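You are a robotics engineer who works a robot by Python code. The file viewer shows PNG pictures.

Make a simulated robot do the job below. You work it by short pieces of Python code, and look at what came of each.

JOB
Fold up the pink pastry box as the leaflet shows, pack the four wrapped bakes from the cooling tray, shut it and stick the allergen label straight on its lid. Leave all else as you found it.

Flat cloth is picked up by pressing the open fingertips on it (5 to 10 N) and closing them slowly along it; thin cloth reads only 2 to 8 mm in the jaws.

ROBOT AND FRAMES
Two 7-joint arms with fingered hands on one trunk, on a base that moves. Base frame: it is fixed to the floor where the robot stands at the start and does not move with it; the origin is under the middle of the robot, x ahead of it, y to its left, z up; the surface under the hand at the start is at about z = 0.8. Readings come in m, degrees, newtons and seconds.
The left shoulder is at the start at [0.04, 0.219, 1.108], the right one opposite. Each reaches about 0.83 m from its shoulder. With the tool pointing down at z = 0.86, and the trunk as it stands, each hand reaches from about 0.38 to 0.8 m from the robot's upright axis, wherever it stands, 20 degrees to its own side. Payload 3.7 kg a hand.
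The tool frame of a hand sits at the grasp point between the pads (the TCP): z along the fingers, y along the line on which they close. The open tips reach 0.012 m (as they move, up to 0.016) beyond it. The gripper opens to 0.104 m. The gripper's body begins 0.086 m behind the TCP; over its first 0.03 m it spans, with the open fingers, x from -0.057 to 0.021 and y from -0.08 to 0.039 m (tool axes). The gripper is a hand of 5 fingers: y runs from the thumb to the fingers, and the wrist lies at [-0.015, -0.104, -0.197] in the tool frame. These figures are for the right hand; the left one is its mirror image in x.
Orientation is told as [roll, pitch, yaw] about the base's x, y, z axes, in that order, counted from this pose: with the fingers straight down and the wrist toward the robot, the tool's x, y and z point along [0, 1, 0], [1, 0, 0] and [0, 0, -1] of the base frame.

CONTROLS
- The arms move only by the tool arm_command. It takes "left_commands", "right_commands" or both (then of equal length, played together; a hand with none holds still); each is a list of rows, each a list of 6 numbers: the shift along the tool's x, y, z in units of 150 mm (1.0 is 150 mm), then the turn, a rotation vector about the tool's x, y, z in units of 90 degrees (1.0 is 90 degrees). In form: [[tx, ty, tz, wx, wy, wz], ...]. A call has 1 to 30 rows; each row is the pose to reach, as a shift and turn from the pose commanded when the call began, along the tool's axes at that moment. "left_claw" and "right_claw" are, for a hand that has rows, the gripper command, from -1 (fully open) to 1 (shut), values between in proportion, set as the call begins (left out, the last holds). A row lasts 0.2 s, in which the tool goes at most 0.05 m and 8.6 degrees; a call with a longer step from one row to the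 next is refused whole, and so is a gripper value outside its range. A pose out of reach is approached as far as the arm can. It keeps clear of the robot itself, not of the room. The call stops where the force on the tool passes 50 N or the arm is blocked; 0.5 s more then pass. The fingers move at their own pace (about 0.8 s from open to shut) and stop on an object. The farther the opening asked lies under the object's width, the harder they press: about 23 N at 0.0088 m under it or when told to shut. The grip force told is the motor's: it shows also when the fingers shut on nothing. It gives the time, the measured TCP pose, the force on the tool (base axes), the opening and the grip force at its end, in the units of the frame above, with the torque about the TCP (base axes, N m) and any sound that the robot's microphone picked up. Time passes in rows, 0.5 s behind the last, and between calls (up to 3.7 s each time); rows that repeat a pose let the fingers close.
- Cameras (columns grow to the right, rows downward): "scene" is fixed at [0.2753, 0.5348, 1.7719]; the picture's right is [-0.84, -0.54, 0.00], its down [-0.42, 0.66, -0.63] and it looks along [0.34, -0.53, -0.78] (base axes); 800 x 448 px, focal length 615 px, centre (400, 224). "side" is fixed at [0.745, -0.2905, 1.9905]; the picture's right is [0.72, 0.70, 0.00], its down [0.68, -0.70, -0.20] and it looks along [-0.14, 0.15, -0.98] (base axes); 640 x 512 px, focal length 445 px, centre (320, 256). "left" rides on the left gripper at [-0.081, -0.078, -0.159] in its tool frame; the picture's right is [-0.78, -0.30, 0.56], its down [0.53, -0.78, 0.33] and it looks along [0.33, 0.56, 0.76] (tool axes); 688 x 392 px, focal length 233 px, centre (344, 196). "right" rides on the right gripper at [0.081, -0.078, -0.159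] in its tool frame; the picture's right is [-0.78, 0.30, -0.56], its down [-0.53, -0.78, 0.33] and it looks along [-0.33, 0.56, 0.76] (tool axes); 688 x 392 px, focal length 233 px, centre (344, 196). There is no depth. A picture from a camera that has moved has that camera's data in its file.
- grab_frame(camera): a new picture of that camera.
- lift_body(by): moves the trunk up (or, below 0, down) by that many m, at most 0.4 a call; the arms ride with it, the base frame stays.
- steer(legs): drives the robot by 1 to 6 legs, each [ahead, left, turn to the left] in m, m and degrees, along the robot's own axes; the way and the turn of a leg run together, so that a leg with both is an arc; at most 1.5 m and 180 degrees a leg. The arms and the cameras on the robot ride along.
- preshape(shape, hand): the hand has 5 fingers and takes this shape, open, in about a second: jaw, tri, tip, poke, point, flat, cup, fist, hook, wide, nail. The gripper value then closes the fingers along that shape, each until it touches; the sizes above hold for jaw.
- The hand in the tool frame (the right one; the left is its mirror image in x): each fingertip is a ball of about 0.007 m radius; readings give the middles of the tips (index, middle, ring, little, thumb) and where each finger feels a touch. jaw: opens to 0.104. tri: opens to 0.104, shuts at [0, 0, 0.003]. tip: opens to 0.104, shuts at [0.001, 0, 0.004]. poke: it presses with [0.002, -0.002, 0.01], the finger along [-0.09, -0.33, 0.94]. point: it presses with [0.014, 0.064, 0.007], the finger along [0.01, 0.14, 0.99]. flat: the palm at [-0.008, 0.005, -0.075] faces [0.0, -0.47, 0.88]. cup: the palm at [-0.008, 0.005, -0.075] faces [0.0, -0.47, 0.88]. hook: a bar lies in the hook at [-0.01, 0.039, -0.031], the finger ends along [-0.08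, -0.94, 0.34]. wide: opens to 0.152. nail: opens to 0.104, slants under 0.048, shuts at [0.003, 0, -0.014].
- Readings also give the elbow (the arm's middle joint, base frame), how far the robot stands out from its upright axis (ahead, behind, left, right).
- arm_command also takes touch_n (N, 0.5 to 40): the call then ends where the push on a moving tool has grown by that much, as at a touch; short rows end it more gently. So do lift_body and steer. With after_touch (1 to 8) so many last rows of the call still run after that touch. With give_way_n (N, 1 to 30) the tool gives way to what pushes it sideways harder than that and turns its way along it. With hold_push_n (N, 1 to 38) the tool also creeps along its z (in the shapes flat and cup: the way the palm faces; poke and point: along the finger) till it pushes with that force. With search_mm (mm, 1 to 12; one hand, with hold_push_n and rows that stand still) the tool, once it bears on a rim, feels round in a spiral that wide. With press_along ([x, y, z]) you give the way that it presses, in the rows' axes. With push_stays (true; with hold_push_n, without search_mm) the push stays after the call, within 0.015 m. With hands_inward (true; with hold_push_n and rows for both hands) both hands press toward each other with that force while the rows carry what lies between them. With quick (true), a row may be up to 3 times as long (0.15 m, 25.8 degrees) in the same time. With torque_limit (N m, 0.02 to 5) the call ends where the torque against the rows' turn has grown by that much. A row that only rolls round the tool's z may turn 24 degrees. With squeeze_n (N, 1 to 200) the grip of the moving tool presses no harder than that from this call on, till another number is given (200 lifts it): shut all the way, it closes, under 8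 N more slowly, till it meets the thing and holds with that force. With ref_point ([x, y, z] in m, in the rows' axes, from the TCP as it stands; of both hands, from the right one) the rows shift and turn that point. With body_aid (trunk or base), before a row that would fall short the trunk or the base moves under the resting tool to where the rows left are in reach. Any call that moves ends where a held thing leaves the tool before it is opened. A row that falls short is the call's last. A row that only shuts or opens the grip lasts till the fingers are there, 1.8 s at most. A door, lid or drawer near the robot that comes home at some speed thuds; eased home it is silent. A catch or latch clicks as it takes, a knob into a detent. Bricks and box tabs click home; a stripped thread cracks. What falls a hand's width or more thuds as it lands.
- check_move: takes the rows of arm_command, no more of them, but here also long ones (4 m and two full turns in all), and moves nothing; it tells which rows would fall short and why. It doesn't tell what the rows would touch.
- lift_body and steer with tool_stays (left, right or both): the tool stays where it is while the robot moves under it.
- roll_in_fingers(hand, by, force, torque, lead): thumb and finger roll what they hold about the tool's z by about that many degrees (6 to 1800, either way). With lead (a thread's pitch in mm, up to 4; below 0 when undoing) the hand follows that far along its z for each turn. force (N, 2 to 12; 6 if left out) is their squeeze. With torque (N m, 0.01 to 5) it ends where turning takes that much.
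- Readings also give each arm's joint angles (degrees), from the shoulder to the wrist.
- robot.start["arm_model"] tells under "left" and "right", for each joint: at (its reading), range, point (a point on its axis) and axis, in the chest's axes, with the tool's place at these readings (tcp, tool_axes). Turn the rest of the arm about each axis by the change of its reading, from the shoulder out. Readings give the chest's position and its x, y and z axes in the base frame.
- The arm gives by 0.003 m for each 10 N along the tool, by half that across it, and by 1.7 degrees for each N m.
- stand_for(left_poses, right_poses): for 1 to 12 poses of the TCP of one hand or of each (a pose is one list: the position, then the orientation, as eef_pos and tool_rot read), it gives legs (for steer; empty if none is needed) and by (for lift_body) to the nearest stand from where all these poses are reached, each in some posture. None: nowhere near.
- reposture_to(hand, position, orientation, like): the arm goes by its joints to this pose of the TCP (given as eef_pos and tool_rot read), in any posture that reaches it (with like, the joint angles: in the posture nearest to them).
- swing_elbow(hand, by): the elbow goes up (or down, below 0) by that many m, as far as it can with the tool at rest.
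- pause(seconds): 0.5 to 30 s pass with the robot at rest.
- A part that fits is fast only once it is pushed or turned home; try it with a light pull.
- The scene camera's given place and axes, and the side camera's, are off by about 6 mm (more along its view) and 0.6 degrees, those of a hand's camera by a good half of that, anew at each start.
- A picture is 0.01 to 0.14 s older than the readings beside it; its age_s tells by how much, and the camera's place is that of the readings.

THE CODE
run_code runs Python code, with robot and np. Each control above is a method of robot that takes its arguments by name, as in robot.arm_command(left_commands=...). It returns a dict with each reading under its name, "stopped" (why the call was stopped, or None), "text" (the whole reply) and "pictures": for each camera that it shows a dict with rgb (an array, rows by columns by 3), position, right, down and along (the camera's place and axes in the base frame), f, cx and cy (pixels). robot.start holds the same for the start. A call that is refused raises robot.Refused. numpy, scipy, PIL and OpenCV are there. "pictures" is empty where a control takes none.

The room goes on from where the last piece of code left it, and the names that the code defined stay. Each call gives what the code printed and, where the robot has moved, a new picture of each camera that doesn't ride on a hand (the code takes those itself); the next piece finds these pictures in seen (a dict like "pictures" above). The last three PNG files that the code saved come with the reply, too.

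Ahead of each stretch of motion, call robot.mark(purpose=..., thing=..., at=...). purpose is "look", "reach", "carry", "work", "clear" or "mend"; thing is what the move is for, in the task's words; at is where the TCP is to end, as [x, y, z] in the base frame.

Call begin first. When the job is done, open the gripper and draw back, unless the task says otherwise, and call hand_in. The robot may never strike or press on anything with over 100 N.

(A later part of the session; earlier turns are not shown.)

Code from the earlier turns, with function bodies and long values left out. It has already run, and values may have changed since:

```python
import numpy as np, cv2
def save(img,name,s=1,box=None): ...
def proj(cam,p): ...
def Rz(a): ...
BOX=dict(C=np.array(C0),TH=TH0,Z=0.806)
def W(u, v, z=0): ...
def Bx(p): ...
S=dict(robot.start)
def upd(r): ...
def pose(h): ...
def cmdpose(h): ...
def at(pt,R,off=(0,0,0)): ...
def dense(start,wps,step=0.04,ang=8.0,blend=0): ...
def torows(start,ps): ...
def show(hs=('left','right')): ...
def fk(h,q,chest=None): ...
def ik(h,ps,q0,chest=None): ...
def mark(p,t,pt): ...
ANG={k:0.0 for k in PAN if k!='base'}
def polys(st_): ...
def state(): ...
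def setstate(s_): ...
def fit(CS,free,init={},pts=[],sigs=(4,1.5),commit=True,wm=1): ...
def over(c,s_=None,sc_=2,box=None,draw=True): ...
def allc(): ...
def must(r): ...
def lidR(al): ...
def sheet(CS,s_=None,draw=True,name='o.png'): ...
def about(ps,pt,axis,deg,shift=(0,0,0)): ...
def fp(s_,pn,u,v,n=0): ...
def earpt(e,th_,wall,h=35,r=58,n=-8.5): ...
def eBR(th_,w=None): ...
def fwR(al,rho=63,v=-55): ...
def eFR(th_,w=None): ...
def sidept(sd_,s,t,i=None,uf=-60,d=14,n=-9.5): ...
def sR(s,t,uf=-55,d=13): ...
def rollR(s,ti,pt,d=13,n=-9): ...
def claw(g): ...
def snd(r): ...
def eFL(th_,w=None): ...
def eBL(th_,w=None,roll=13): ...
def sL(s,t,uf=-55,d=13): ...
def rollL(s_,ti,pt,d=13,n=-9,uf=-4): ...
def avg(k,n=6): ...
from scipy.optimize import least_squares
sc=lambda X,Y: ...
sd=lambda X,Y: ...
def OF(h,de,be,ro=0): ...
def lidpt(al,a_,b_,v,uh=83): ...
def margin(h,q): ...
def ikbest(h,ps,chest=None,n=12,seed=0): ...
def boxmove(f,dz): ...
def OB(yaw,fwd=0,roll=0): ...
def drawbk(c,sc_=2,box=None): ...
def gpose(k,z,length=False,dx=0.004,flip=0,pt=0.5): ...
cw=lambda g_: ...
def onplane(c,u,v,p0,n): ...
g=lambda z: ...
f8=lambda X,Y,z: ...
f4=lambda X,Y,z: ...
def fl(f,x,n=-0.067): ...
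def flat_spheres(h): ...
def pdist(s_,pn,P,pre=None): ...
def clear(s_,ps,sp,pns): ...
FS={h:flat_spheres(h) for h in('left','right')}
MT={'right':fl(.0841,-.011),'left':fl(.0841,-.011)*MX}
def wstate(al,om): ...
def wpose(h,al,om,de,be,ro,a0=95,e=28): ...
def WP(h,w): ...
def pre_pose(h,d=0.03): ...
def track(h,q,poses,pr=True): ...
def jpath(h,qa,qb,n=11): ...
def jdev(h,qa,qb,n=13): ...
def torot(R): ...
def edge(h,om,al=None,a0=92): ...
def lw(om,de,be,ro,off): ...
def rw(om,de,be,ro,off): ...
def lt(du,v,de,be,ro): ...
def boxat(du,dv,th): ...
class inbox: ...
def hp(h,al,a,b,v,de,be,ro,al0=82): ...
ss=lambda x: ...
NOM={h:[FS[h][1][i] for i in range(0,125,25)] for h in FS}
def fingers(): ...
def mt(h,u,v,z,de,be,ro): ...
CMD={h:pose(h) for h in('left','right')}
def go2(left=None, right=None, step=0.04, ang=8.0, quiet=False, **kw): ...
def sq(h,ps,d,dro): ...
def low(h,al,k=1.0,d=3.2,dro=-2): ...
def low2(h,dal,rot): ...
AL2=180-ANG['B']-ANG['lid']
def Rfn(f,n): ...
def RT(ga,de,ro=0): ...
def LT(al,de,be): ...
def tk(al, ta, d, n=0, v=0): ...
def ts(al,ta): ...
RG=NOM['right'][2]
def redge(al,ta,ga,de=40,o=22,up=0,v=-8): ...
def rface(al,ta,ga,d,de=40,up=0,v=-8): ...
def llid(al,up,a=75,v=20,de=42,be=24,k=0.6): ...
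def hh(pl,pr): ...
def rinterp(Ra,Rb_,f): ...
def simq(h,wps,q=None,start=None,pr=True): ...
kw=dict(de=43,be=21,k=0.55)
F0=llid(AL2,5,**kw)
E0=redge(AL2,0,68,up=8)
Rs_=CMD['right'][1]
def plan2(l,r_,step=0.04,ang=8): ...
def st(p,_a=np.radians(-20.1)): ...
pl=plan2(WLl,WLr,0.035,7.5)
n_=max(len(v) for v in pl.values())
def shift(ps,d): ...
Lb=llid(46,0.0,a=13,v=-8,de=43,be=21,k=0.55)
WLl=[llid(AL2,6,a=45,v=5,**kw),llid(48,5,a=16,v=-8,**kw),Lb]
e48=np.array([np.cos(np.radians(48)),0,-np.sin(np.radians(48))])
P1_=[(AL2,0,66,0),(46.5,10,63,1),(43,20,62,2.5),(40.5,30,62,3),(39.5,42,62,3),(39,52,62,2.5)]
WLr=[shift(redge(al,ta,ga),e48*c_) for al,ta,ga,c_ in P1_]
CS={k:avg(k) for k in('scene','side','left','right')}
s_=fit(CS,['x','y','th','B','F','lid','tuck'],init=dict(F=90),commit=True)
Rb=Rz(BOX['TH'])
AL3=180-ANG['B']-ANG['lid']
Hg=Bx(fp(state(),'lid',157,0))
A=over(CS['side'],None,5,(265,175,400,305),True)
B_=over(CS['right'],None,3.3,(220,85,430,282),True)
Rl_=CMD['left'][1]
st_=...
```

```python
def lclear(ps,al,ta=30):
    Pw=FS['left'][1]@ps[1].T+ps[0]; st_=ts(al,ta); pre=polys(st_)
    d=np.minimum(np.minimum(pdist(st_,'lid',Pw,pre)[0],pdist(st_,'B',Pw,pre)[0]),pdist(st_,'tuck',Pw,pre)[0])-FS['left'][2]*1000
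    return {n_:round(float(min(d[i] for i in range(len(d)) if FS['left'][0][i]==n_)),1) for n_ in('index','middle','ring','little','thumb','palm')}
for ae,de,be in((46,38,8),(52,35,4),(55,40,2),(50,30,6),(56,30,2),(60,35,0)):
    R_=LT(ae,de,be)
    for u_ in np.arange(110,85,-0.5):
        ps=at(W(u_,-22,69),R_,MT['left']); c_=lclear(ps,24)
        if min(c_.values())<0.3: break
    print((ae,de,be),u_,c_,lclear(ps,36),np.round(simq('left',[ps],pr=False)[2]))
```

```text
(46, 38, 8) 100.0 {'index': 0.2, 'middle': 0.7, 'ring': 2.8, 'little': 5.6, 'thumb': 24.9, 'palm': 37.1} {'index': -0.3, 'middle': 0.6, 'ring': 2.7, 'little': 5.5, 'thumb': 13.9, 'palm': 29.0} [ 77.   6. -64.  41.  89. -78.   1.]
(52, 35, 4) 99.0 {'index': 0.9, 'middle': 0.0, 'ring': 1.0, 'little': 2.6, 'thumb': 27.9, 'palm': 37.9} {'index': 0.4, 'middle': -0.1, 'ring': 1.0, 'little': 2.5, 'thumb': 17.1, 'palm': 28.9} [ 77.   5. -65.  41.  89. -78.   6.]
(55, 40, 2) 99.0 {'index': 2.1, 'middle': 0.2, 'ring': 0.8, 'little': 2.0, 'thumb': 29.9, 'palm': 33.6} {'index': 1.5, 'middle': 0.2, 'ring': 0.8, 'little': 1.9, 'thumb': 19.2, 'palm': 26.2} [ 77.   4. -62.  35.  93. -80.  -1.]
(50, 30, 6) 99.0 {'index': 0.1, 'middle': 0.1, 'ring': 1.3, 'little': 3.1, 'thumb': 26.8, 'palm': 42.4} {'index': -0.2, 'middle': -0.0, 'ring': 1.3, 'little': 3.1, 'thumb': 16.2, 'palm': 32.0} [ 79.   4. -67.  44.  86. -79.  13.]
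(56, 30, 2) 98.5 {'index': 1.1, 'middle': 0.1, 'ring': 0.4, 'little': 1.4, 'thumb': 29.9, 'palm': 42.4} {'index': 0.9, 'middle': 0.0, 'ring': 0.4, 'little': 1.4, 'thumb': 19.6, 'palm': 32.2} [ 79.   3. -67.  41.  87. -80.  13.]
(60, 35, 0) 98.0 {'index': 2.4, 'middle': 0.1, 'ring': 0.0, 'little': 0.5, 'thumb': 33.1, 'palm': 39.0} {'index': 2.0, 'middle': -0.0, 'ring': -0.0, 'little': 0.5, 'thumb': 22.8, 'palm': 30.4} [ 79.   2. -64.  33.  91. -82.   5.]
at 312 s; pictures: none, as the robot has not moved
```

```python
R_=LT(54,33,3); R0_=CMD['left'][1]
WLl=[at(W(74,-16,98),rinterp(R0_,R_,0.25),MT['left']),at(W(92,-22,93),rinterp(R0_,R_,0.7),MT['left']),at(W(102,-27,80),R_,MT['left']),at(W(102,-28,70),R_,MT['left']),at(W(98.5,-28,69),R_,MT['left'])]
print([min(lclear(w_,AL3,5).values()) for w_ in WLl],simq('left',WLl,pr=False))
Ed=fp(state(),'tuck',385,-15); Rr0=about(CMD['right'],Ed,[0,-1,0],11)
print(simq('right',[Rr0,shift(Rr0,[31,0,-22])]))
mark('mend','backstop behind the box for folding the tuck flap',WLl[-1][0])
r=must(go2(WLl,[Rr0],step=0.012,ang=3))
ax=np.array([0.935,0,-0.354])
WLr=[shift(Rr0,ax*a_+[0,0,-d_]) for a_,d_ in((6,0.5),(12,2),(18,4),(25,7),(32,10))]
mark('work','tuck flap of the pastry box',WLr[-1][0])
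r=go2(None,WLr,step=0.005,quiet=True,touch_n=18)
CS=allc(); s_=fit(CS,['x','y','th','lid','tuck'],init=dict(lid=180-ANG['B']-34,tuck=55),commit=False); sheet(CS,s_); show(); print('alpha',180-s_['B']-s_['lid'])
```

```text
[6.5, 9.0, 8.7, 3.3, -0.2] (26, np.float64(0.0), array([ 78.18796473,   3.48755664, -65.87401147,  40.5346641 ,
        88.27312059, -78.90451199,   9.42425564]))
   right [ 28.  50. -74. 125. -66. -42.  84.] elbow [ 0.03 -0.4   0.94] t -0.37
   right [ 29.  48. -73. 117. -71. -38.  91.] elbow [ 0.04 -0.39  0.93] t -0.35
(15, np.float64(0.0), array([ 28.87358925,  47.67128528, -72.87183873, 116.83576342,
       -70.79456205, -38.24485907,  90.93473701]))
left box [ 1.2 10.4 94.1] rot [-27.9, 21.3, -49.7] F(box) [ 0.3  0.2 -0.2] gap 0.0 grip 0.0 flat elbow t,z 0.333 1.0758 q [78.8, 5.0, -68.4, 42.9, 90.4, -77.8, 10.5]
   index [ 87.6 -41.9  84.4] middle [ 98.9 -28.8  66.4] thumb [ 58.3 -41.1 129.6]
right box [-130.2  -30.5   74. ] rot [-38.2, -52.9, 48.3] F(box) [-0.2 -1.  -0.3] gap 0.096 grip 0.0 flat elbow t,z -0.363 0.9325 q [26.4, 49.7, -72.4, 125.7, -65.3, -41.2, 82.0]
   index [-131.9   23.   157.6] middle [-114.5   12.2  172.2] thumb [-175.5   16.5  127. ]
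   t 314.5 stopped None ['left_touch: [[-0.0103, 0.0966, -0.0191], -, -, -, -]', 'right_touch: [[0.0085, 0.0961, -0.0192], -, -, -, -]']
{'x': 546.8, 'y': -105.5, 'th': -16.5, 'lid': 79.7, 'tuck': 7.5}
left box [ 3.8 10.4 95.6] rot [-27.8, 21.0, -49.4] F(box) [3.1 1.  1.7] gap 0.0959 grip 0.1 flat elbow t,z 0.333 1.0758 q [78.9, 5.0, -68.4, 43.0, 90.2, -77.6, 10.8]
   index [ 87.9 -40.8  86.3] middle [100.2 -27.4  69. ] thumb [ 61.  -40.7 131.4]
right box [-100.3  -30.2   54.2] rot [-39.0, -53.2, 48.9] F(box) [-1.1 -0.5  2.2] gap 0.096 grip 0.1 flat elbow t,z -0.354 0.924 q [26.9, 47.1, -70.6, 117.8, -70.3, -37.4, 88.7]
   index [-104.3   21.9  140.2] middle [-85.1  13.3 150.2] thumb [-146.    16.8  106.9]
   t 317.0 stopped None ['left_touch: [[-0.0099, 0.0955, -0.018], [0.0082, 0.0949, -0.023], -, [0.0523, 0.0693, -0.0333], -]', 'right_touch: [-, -, [-0.0288, 0.0348, -0.063], -, -]']
alpha 13.403560364162033
at 317 s; pictures: scene, side, o.png
```

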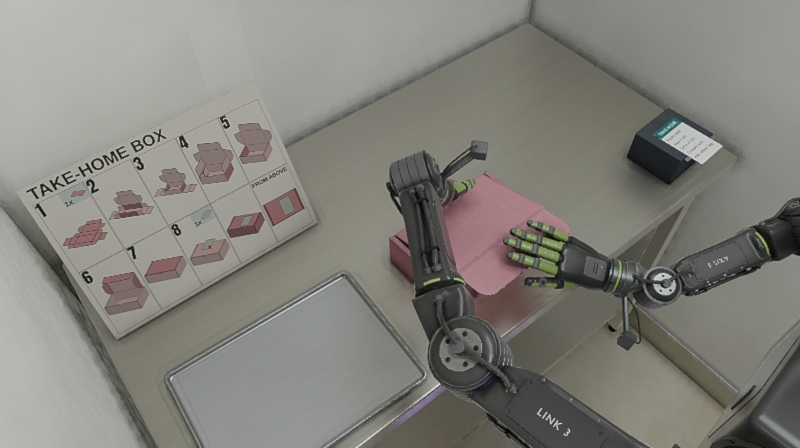

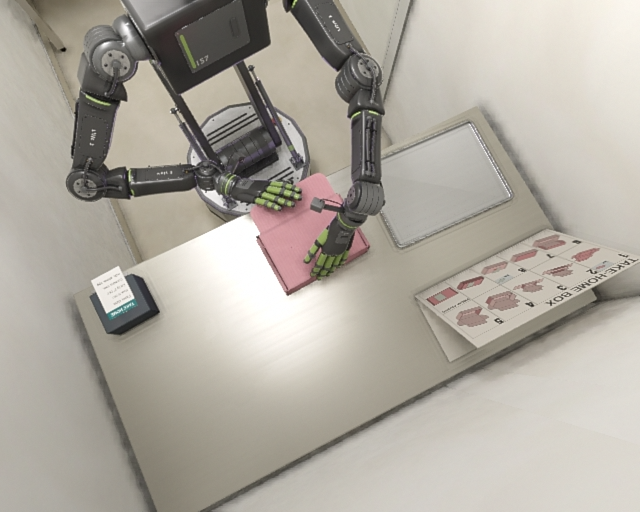

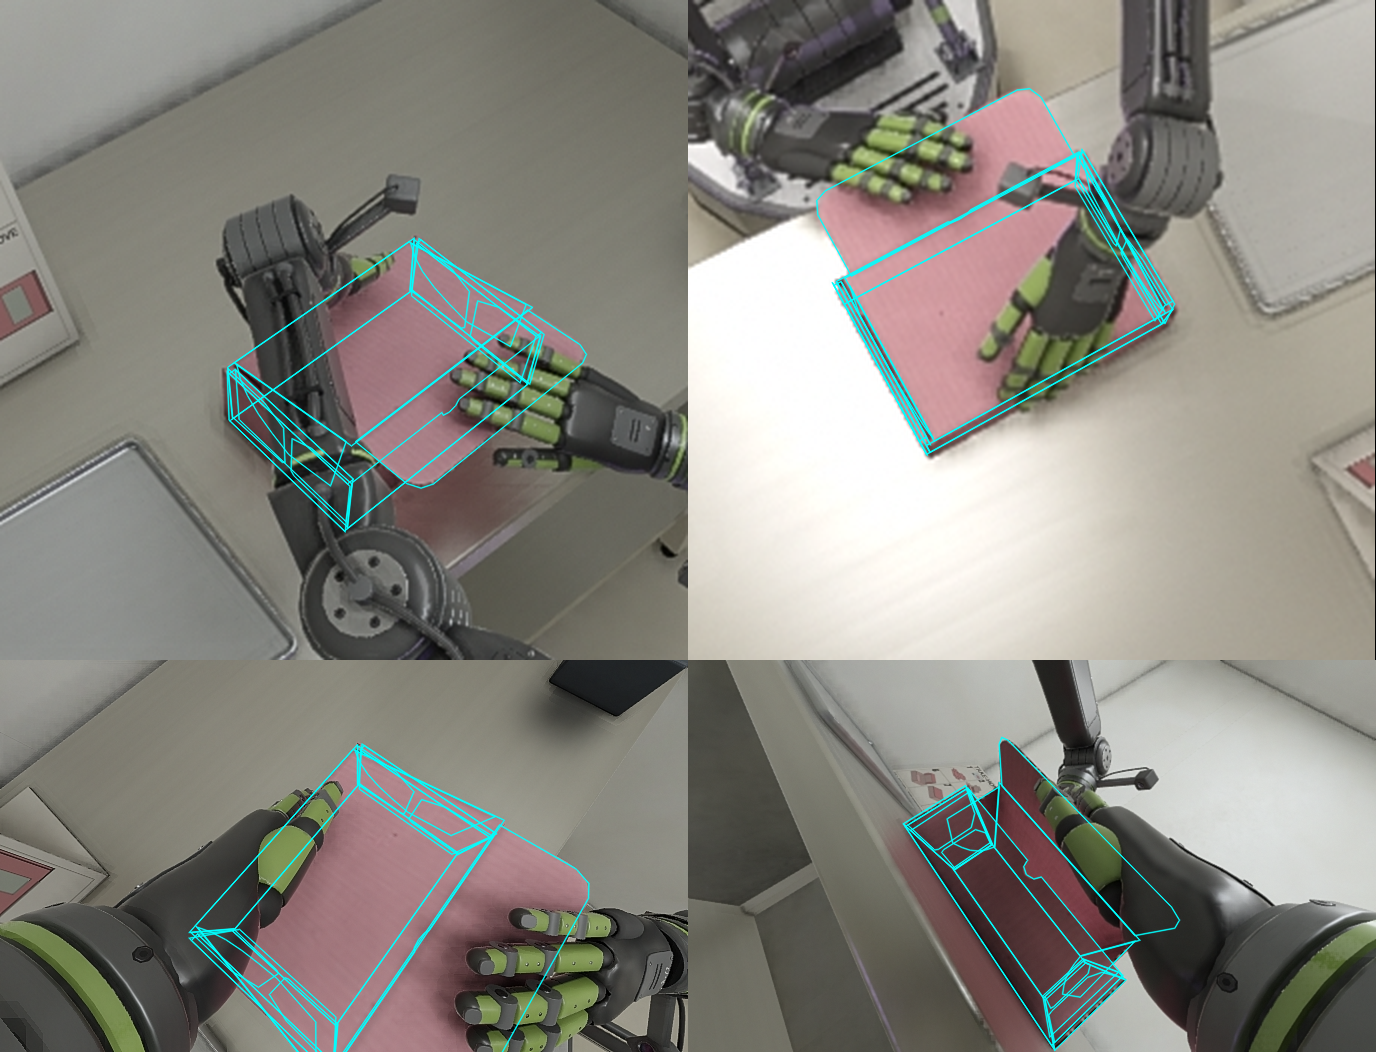

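```python
setstate(s_); CS={k:avg(k) for k in('scene','side','left','right')}
s_=fit(CS,['x','y','th','B','lid','tuck'],commit=True); Rb=Rz(BOX['TH'])
AL3=180-ANG['B']-ANG['lid']; Hg=Bx(fp(state(),'lid',157,0)); print(AL3,Hg,'edge',Bx(fp(state(),'tuck',385,0)))
for h in CMD:
    p,R=pose(h); print(h,np.round([Bx(p+R@np.array(t)) for t in S[h+'_fingertips']],1).tolist(),[np.round(Bx(p+R@np.array(t)),1).tolist() if t is not None else None for t in S[h+'_touch']])
    js=fk(h,S[h+'_joint angles'])[2]; print('  sh',np.round(Bx(js[1])),'wr',np.round(Bx(js[5])),np.linalg.norm(js[1]-js[5]).round(3))
print({k:S[k] for k in S if 'chest' in k or 'robot' in k or 'stands' in k or 'trunk' in k})
```

```text
{'x': 549.9, 'y': -106.2, 'th': -16.2, 'B': 90.3, 'lid': 76.4, 'tuck': 8.4}
13.356278632009733 [ 7.86080824e+01 -1.89393045e-14  7.79990154e+01] edge [-1.44946408e+02 -1.06259109e-15  1.20007283e+02]
left [[74.4, -40.7, 86.3], [87.1, -27.8, 69.0], [89.3, -5.0, 66.1], [86.2, 27.8, 74.0], [47.5, -39.9, 131.4]] [[72.5, -40.2, 80.6], [80.9, -23.8, 77.0], None, [81.5, 28.2, 75.5], None]
  sh [-555.  236.  325.] wr [ 15. 123. 291.] 0.582
right [[-115.7, 27.9, 140.2], [-96.8, 18.7, 150.2], [-89.8, -4.0, 150.1], [-95.6, -38.4, 149.8], [-157.6, 24.1, 106.9]] [None, None, [-142.8, -46.8, 122.3], None, None]
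  sh [-532. -202.  325.] wr [-298. -150.   70.] 0.35
{'trunk travel left (down, up)': [-0.365, 0.107], 'robot x, y, heading': [-0.0086, 0.0713, -13.2], 'stands out': [0.681, 0.366, 0.305, 0.51], 'chest position': [-0.0049, 0.0682, 1.1265], 'chest axes': [[0.9738, -0.2276, -0.0023], [0.2276, 0.9738, 0.0008], [0.0021, -0.0013, 1.0]]}
at 317 s; pictures: none, as the robot has not moved
```

```python
def chest_at(turn=0,fwd=0,up=0,left=0):
    cp,ca=np.array(S['chest position']),np.array(S['chest axes']).T; x,y,hd=S['robot x, y, heading']; o=np.array([x,y,0]); Rt_=Rz(np.radians(turn))
    return (o+Rt_@(cp-o)+Rz(np.radians(hd))@[fwd,left,up],Rt_@ca)
def simc(h,wps,ch,q=None,start=None):
    q=np.array(S[h+'_joint angles']) if q is None else q; start=pose(h) if start is None else start; out=[]
    q,e=ik(h,start,q,ch)
    for w in wps:
        for ps in dense(start,[w],0.03,7): q,e=ik(h,ps,q,ch)
        start=w; out.append((np.round(q).astype(int).tolist(),round(float(e),1)))
    return out
def notch(E,ga,de,ro,pair=(1,2),back=7.0):
    R=RT(ga,de,ro); mid=(NOM['right'][pair[0]]+NOM['right'][pair[1]])/2; g=np.radians(ga); e=Rb@[np.sin(g),0,np.cos(g)]
    return at(E-e*back/1000,R,mid)
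for turn,up in((0,0),(-10,0),(-14,0),(-10,0.06)):
  ch=chest_at(turn,0,up); print('turn',turn,up,'left',simc('left',[CMD['left'],llid(30,0,a=75,v=0,**kw)],ch))
  for (ga,de,ro,pair) in((108,27,-25,(1,2)),(108,27,25,(1,2)),(108,50,-23,(2,3)),(108,50,23,(2,3))):
    wps=[notch(tk(28,0,74,0,-15),ga,de,ro,pair,30),notch(tk(28,0,74,0,-15),ga,de,ro,pair),notch(tk(36,85,74,0,-15),ga,de,ro,pair)]
    print('    ',(ga,de,ro),*simc('right',wps,ch))
```

```text
turn 0 0 left [([79, 4, -68, 41, 91, -78, 10], 0.0), ([79, 20, -67, 72, 91, -82, 10], 0.0)]
     (108, 27, -25) ([103, 36, -101, 141, 48, -82, 74], 49.8) ([102, 39, -104, 141, 43, -79, 74], 33.4) ([92, 41, -115, 141, 20, -76, 79], 0.0)
     (108, 27, 25) ([101, 54, -102, 141, 49, -48, 102], 45.7) ([99, 55, -103, 141, 44, -48, 104], 27.5) ([84, 54, -106, 139, 21, -48, 110], 0.0)
     (108, 50, -23) ([90, 61, -98, 141, 45, -45, 43], 26.4) ([89, 61, -98, 141, 40, -45, 45], 7.2) ([77, 58, -101, 133, 24, -39, 48], 0.0)
     (108, 50, 23) ([82, 68, -86, 140, 74, -31, 56], 0.0) ([82, 66, -87, 135, 78, -30, 51], 0.0) ([74, 62, -93, 126, 73, -22, 44], 0.0)
turn -10 0 left [([75, 23, -67, 61, 90, -77, 20], 0.0), ([76, 36, -65, 84, 92, -81, 17], 0.0)]
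     (108, 27, -25) ([84, 31, -85, 141, 40, -89, 61], 18.4) ([83, 34, -86, 141, 36, -86, 60], 1.0) ([74, 34, -94, 133, 22, -77, 59], 0.0)
     (108, 27, 25) ([74, 43, -75, 141, 48, -63, 90], 12.9) ([73, 43, -76, 140, 45, -61, 90], 0.0) ([63, 43, -81, 131, 34, -52, 86], 0.0)
     (108, 50, -23) ([93, 49, -101, 139, 41, -45, 48], 0.0) ([93, 48, -102, 135, 42, -41, 45], 0.0) ([81, 45, -104, 125, 30, -35, 45], 0.0)
     (108, 50, 23) ([103, 51, -110, 132, 81, -19, 54], 0.0) ([102, 50, -109, 127, 88, -18, 46], 0.0) ([92, 45, -113, 118, 88, -11, 35], 0.0)
turn -14 0 left [([74, 30, -66, 67, 90, -77, 23], 0.0), ([74, 43, -64, 89, 92, -81, 19], 0.0)]
     (108, 27, -25) ([78, 28, -81, 141, 37, -90, 56], 6.1) ([77, 29, -82, 138, 35, -86, 54], 0.0) ([69, 30, -89, 130, 23, -76, 52], 0.0)
     (108, 27, 25) ([70, 38, -72, 141, 46, -65, 88], 0.0) ([70, 38, -73, 136, 47, -62, 85], 0.0) ([61, 38, -79, 128, 37, -53, 80], 0.0)
     (108, 50, -23) ([100, 43, -108, 136, 40, -39, 52], 0.0) ([99, 41, -109, 131, 40, -36, 50], 0.0) ([87, 38, -110, 122, 29, -31, 49], 0.0)
     (108, 50, 23) ([109, 44, -116, 128, 88, -13, 49], 0.0) ([104, 43, -112, 124, 97, -15, 38], 0.0) ([92, 40, -111, 114, 99, -12, 25], 0.0)
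turn -10 0.06 left [([70, 22, -68, 58, 88, -72, 16], 0.0), ([70, 36, -67, 84, 89, -75, 14], 0.0)]
     (108, 27, -25) ([68, 33, -87, 141, 22, -88, 57], 10.6) ([68, 34, -88, 139, 21, -84, 55], 0.0) ([61, 35, -93, 128, 11, -73, 55], 0.0)
     (108, 27, 25) ([63, 44, -80, 141, 32, -59, 90], 4.6) ([63, 44, -80, 137, 33, -57, 89], 0.0) ([55, 42, -84, 126, 24, -46, 85], 0.0)
     (108, 50, -23) ([89, 47, -111, 136, 23, -41, 57], 0.0) ([89, 45, -111, 132, 24, -37, 55], 0.0) ([77, 42, -111, 119, 14, -31, 56], 0.0)
     (108, 50, 23) ([105, 46, -125, 130, 36, -8, 92], 0.0) ([105, 43, -127, 125, 37, -4, 92], 0.0) ([91, 40, -123, 113, 32, -1, 88], 0.0)
at 317 s; pictures: none, as the robot has not moved
```

```python
mark('mend','tuck flap: room for both arms',pose('right')[0])
p_b={h:pose(h)[0] for h in CMD}
r=upd(robot.steer(legs=[[0,0,-14]],tool_stays='both')); show(); print(S['robot x, y, heading'],[np.round(Rb.T@(pose(h)[0]-p_b[h])*1000,1) for h in CMD])
must(r)
for h in CMD: CMD[h]=cmdpose(h)
NT=(108,27,25); Npre=notch(tk(29,0,74,0,-15),*NT,back=26); Rc=CMD['right'][1]
WLr=[at(W(-112,-8,176),rinterp(Rc,Npre[1],0.15),RG),at(W(-135,-14,196),rinterp(Rc,Npre[1],0.4),RG),at(W(-150,-22,197),rinterp(Rc,Npre[1],0.75),RG),Npre]
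print(np.round(Bx(Npre[0]+Npre[1]@RG)),simq('right',WLr)[:2])
r=robot.check_move(right_commands=torows(CMD['right'],dense(CMD['right'],WLr,0.03,6))); print(r['text'])
```

```text
left box [-8.4 16.1 94.2] rot [-28.1, 21.1, -49.4] F(box) [ 2.1 -0.4  0.7] gap 0.0 grip 0.0 flat elbow t,z 0.389 1.0536 q [73.8, 30.4, -66.1, 67.9, 89.7, -76.3, 23.7]
   index [ 75.8 -38.1  85. ] middle [ 86.8 -25.3  66.8] thumb [ 47.4 -36.5 130. ]
right box [-112.5  -20.4   54.1] rot [-38.4, -53.0, 48.7] F(box) [-0.4  0.5  0.2] gap 0.096 grip 0.1 flat elbow t,z -0.337 0.9024 q [35.0, 33.3, -75.4, 108.8, -67.9, -26.8, 87.1]
   index [-113.    33.6  137.8] middle [-96.2  24.1 151.3] thumb [-156.6   27.8  107.1]
   t 320.2 stopped None ['left_touch: [-, [0.0087, 0.0928, -0.0241], -, -, -]', 'right_touch: [[0.0121, 0.0578, -0.0501], -, -, -, -]']
[-0.0071, 0.0694, -26.9] [array([-0.4,  3.1, -1.4]), array([ 0.9,  3.9, -0.1])]
   right [ 42.  39. -82. 122. -42. -37.  76.] elbow [ 0.01 -0.39  0.93] t -0.36
   right [ 51.  40. -84. 137. -13. -53.  72.] elbow [ 0.02 -0.4   0.97] t -0.37
   right [ 69.  39. -82. 141.  23. -61.  84.] elbow [ 0.07 -0.42  1.03] t -0.37
   right [ 77.  40. -78. 140.  47. -62.  91.] elbow [ 0.07 -0.42  1.07] t -0.37
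[-147.  -26.  192.] (3, np.float64(16.5))
right hand would fall short: row 11 (row 11: joint 4 at its end (1 is at the shoulder); short by 0.007 m and 2.0 degrees; another posture of the arm reaches the last pose; with body_aid the robot looks for a place from which the rows are in reach)
right fingertips at the last pose, as now bent (base frame): [[0.399, -0.053, 1.018], [0.41, -0.069, 1.003], [0.402, -0.091, 0.994], [0.378, -0.115, 0.989], [0.356, -0.039, 1.046]]
at 320 s; pictures: scene, side
```

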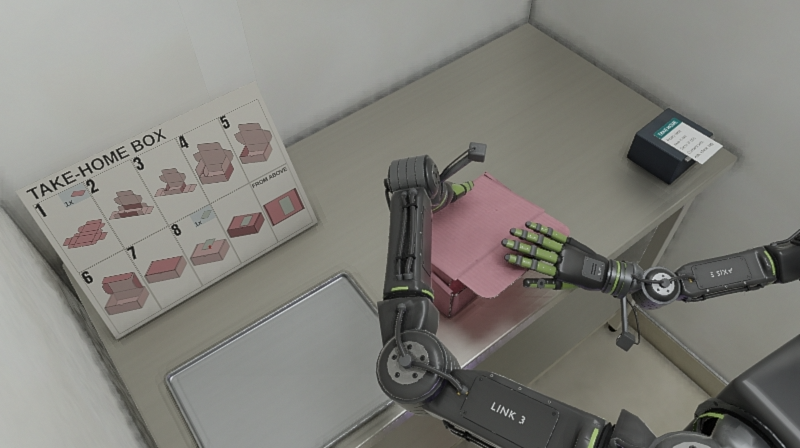

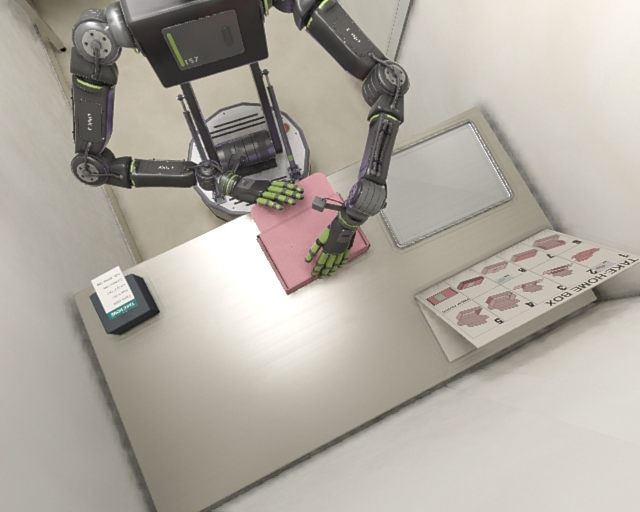

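```python
NT=(117,31,25); Npre=notch(tk(28,0,74,0,-22),*NT,back=24)
WLr=[at(W(-112,-10,176),rinterp(Rc,Npre[1],0.15),RG),at(W(-132,-20,198),rinterp(Rc,Npre[1],0.4),RG),at(W(-144,-30,200),rinterp(Rc,Npre[1],0.75),RG),Npre]
print(np.round(Bx(Npre[0]+Npre[1]@RG)),simq('right',WLr)[:2])
r=robot.check_move(right_commands=torows(CMD['right'],dense(CMD['right'],WLr,0.03,6))); print(r['text'][:200])
if 'every row' in r['text']:
    mark('mend','tuck flap: set the fingertip notch before its edge',Npre[0])
    r=go2(None,WLr+[Npre],step=0.03,ang=6,quiet=True)
    CS={k:avg(k) for k in('scene','side','left','right')}; s_=fit(CS,['x','y','th','B','lid','tuck'],init=dict(lid=180-ANG['B']-27,tuck=1),commit=False); sheet(CS,s_); show(); print('alpha',180-s_['B']-s_['lid'])
```

```text
right [ 44.  39. -83. 123. -39. -37.  75.] elbow [ 0.01 -0.39  0.94] t -0.36
   right [ 56.  42. -85. 139.  -5. -52.  72.] elbow [ 0.03 -0.41  0.99] t -0.38
   right [ 74.  43. -79. 141.  40. -57.  80.] elbow [ 0.05 -0.43  1.06] t -0.39
   right [ 80.  44. -74. 134.  69. -57.  80.] elbow [ 0.05 -0.43  1.09] t -0.39
[-145.  -33.  192.] (3, np.float64(5.4))
every row is in reach
right fingertips at the last pose, as now bent (base frame): [[0.399, -0.062, 1.02], [0.409, -0.077, 1.002], [0.401, -0.098, 0.993], [0.378, -0.123, 0.99], [0.361, -0.053, 1.055]
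{'x': 532.5, 'y': -99.0, 'th': -16.4, 'B': 80.3, 'lid': 78.8, 'tuck': 2.9}
left box [-8.6 15.7 94.3] rot [-28.1, 21.0, -49.4] F(box) [ 0.4 -0.1  0.8] gap 0.0 grip 0.0 flat elbow t,z 0.389 1.0536 q [73.7, 30.4, -66.1, 68.0, 89.7, -76.3, 23.7]
   index [ 75.1 -38.9  85.8] middle [ 88.  -25.1  66.6] thumb [ 47.2 -37.  130.2]
right box [-250.6  -21.9  191.5] rot [36.4, 0.5, 0.3] F(box) [ 0.9 -0.  -0.2] gap 0.0 grip 0.0 flat elbow t,z -0.387 1.0662 q [74.5, 42.0, -68.9, 134.8, 67.2, -60.6, 79.0]
   index [-156.8    0.6  216.3] middle [-143.5  -10.1  200. ] thumb [-196.4   -1.4  252.4]
   t 325.0 stopped None []
alpha 20.973206366844153
at 325 s; pictures: scene, side, o.png
```

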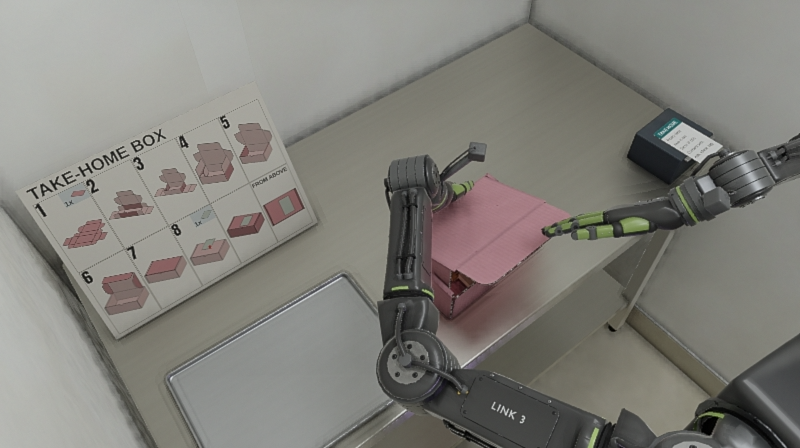

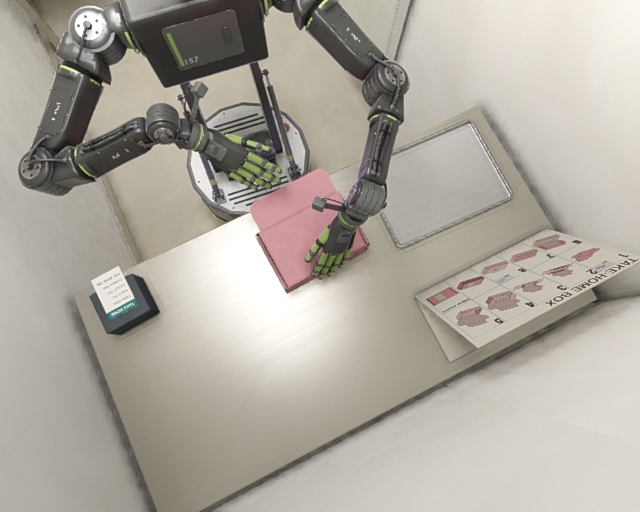

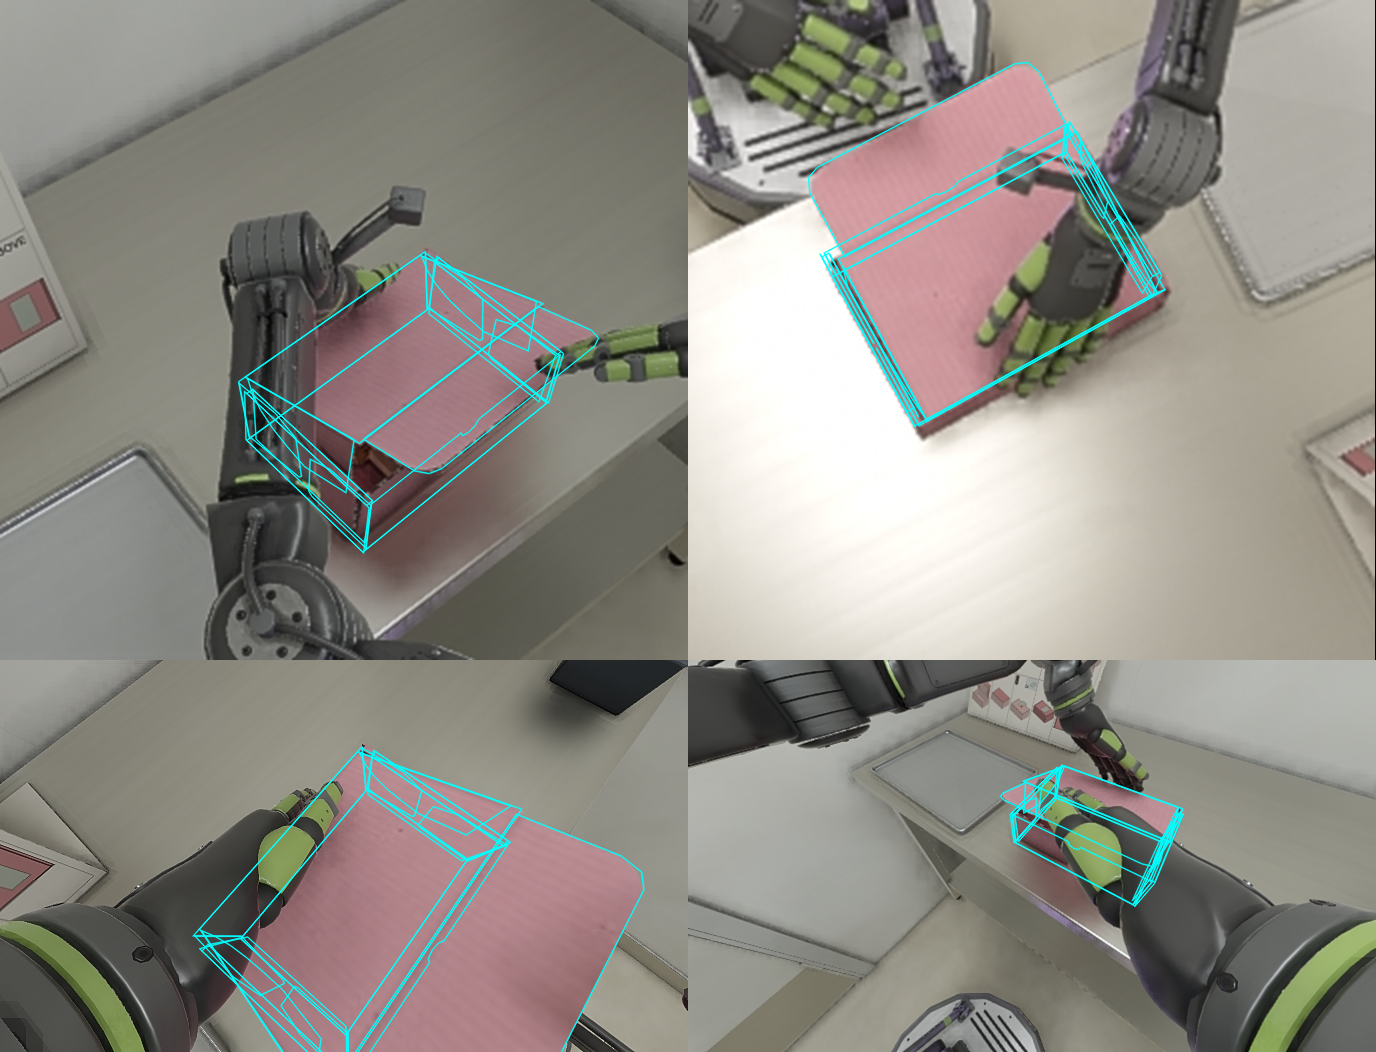

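```python
s_=fit(CS,['x','y','th','lid','tuck'],init=dict(B=89,lid=70,tuck=2),commit=False)
A=over(CS['scene'],s_,5,(375,170,595,330),False); B_=over(CS['side'],s_,5,(240,155,380,305),False)
save(A,'z1.png'); save(B_,'z2.png')
A=over(CS['scene'],s_,4,(400,170,580,330),True); B_=over(CS['side'],s_,4,(240,150,380,310),True); C_=over(CS['right'],s_,4,(300,90,500,250),True)
save(np.vstack([np.hstack([A,B_]),np.hstack([C_,np.zeros((640,480,3),np.uint8)])]),'z3.png')
```

```text
{'x': 542.6, 'y': -101.8, 'th': -16.0, 'lid': 70.3, 'tuck': 4.8}
at 325 s; pictures: z1.png, z2.png, z3.png
```

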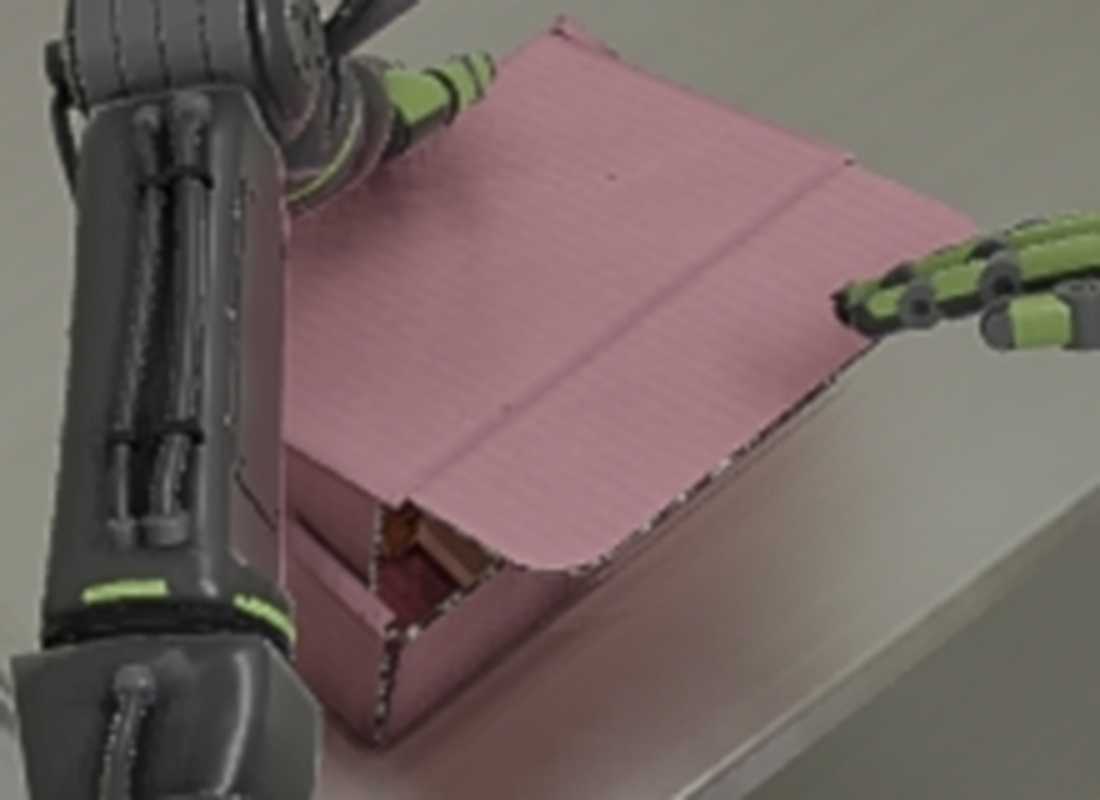

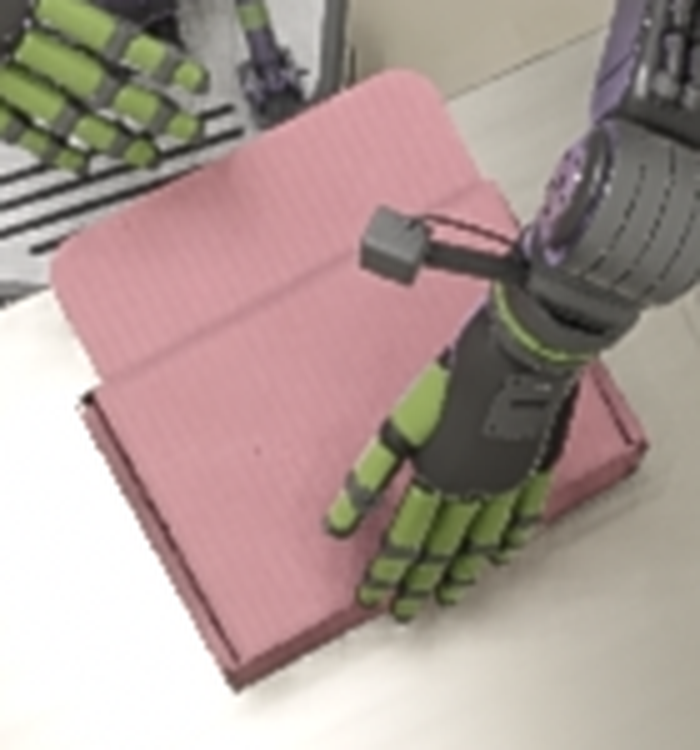

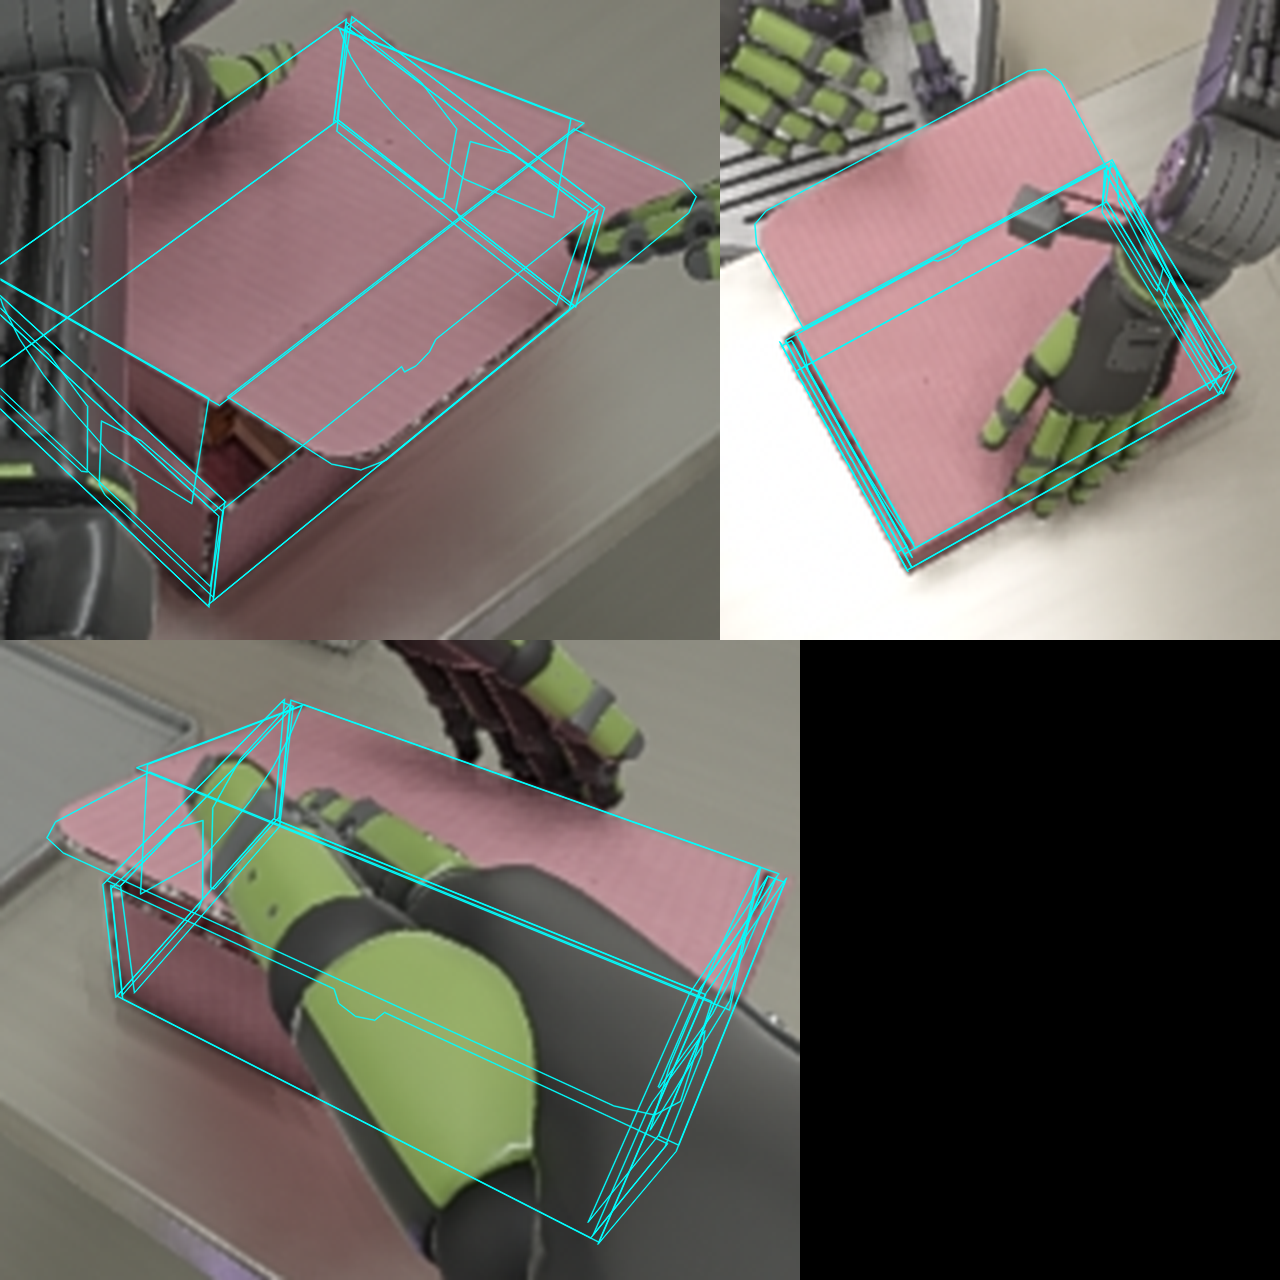

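```python
def zp(o,s,X,Y): return (o[0]+(X+0.5)/s-0.5,o[1]+(Y+0.5)/s-0.5)
def pfit(CS,free,pts,lines=[],init={},pri={}):
    s0={**dict(rx=0,ry=0,dz=0),**state(),**init}
    def f(x):
        s_={**s0,**dict(zip(free,x))}; PL,T,Rw,o=polys(s_); g=lambda pn,u,v:(Rw@(T[pn]@[u,v,0,1])[:3]+o)/1000; r=[]
        for k,pn,u,v,p in pts: r+=list(proj(CS[k],g(pn,u,v))-p)
        for k,pn,A,B,p in lines:
            a_,b_=proj(CS[k],g(pn,*A)),proj(CS[k],g(pn,*B)); d=(b_-a_)/np.linalg.norm(b_-a_); r.append(d[0]*(p[1]-a_[1])-d[1]*(p[0]-a_[0]))
        for k,(m,sd) in pri.items(): r.append((s_[k]-m)/sd*0.5)
        return np.array(r)
    so=least_squares(f,[s0[k] for k in free]); s_={**s0,**dict(zip(free,so.x))}
    print({k:round(float(s_[k]),1) for k in free},'alpha %.1f'%(180-s_['B']-s_['lid'])); print(np.round(so.fun,1)); return s_
Z1=lambda X,Y:zp((375,170),5,X,Y); Z2=lambda X,Y:zp((240,155),5,X,Y); Z3=lambda X,Y:zp((300,90),4,X,Y-640)
TE=('tuck',(385,90),(385,-90))
pts=[('scene','base',-79,123.5,Z1(381,745)),('scene','F',-157,120,Z1(391,632)),('scene','lid',312,112.5,Z1(398,508)),('scene','lid',312,-112.5,Z1(853,158)),('scene','sR',80,-201,Z1(563,15)),
     ('side','lid',312,112.5,Z2(494,181)),('side','lid',312,-112.5,Z2(92,390)),('side','base',79,-123.5,Z2(238,692)),('side','sL',80,201,Z2(648,443))]
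lines=[('scene',*TE,Z1(640,530)),('scene',*TE,Z1(760,437)),('scene',*TE,Z1(860,352)),('side',*TE,Z2(130,203)),('side',*TE,Z2(300,112)),('right',*TE,Z3(130,877)),('right',*TE,Z3(230,932))]
s_=pfit(CS,['x','y','th','B','F','lid','tuck'],pts,lines,init=dict(B=89,lid=70,tuck=2),pri=dict(B=(88.5,1.5),F=(89,1.5)))
A=over(CS['scene'],s_,4,(400,170,580,330),True); B_=over(CS['side'],s_,4,(240,150,380,310),True); C_=over(CS['right'],s_,4,(300,90,460,250),True); D_=over(CS['left'],s_,2,(350,72,670,392),True)
save(np.vstack([np.hstack([A,B_]),np.hstack([C_,D_])]),'z3.png')
```

```text
{'x': 545.7, 'y': -103.4, 'th': -16.4, 'B': 89.5, 'F': 89.9, 'lid': 71.3, 'tuck': 0.9} alpha 19.3
[-1.   0.6  0.9 -0.8 -0.7 -0.  -0.3  0.1 -0.3 -0.  -0.6 -0.1  0.5  0.6
 -0.8  0.1 -0.3 -0.3 -1.2 -0.7 -1.4  0.2  0.5 -0.1  1.9  0.3  0.3]
at 325 s; pictures: z3.png
```

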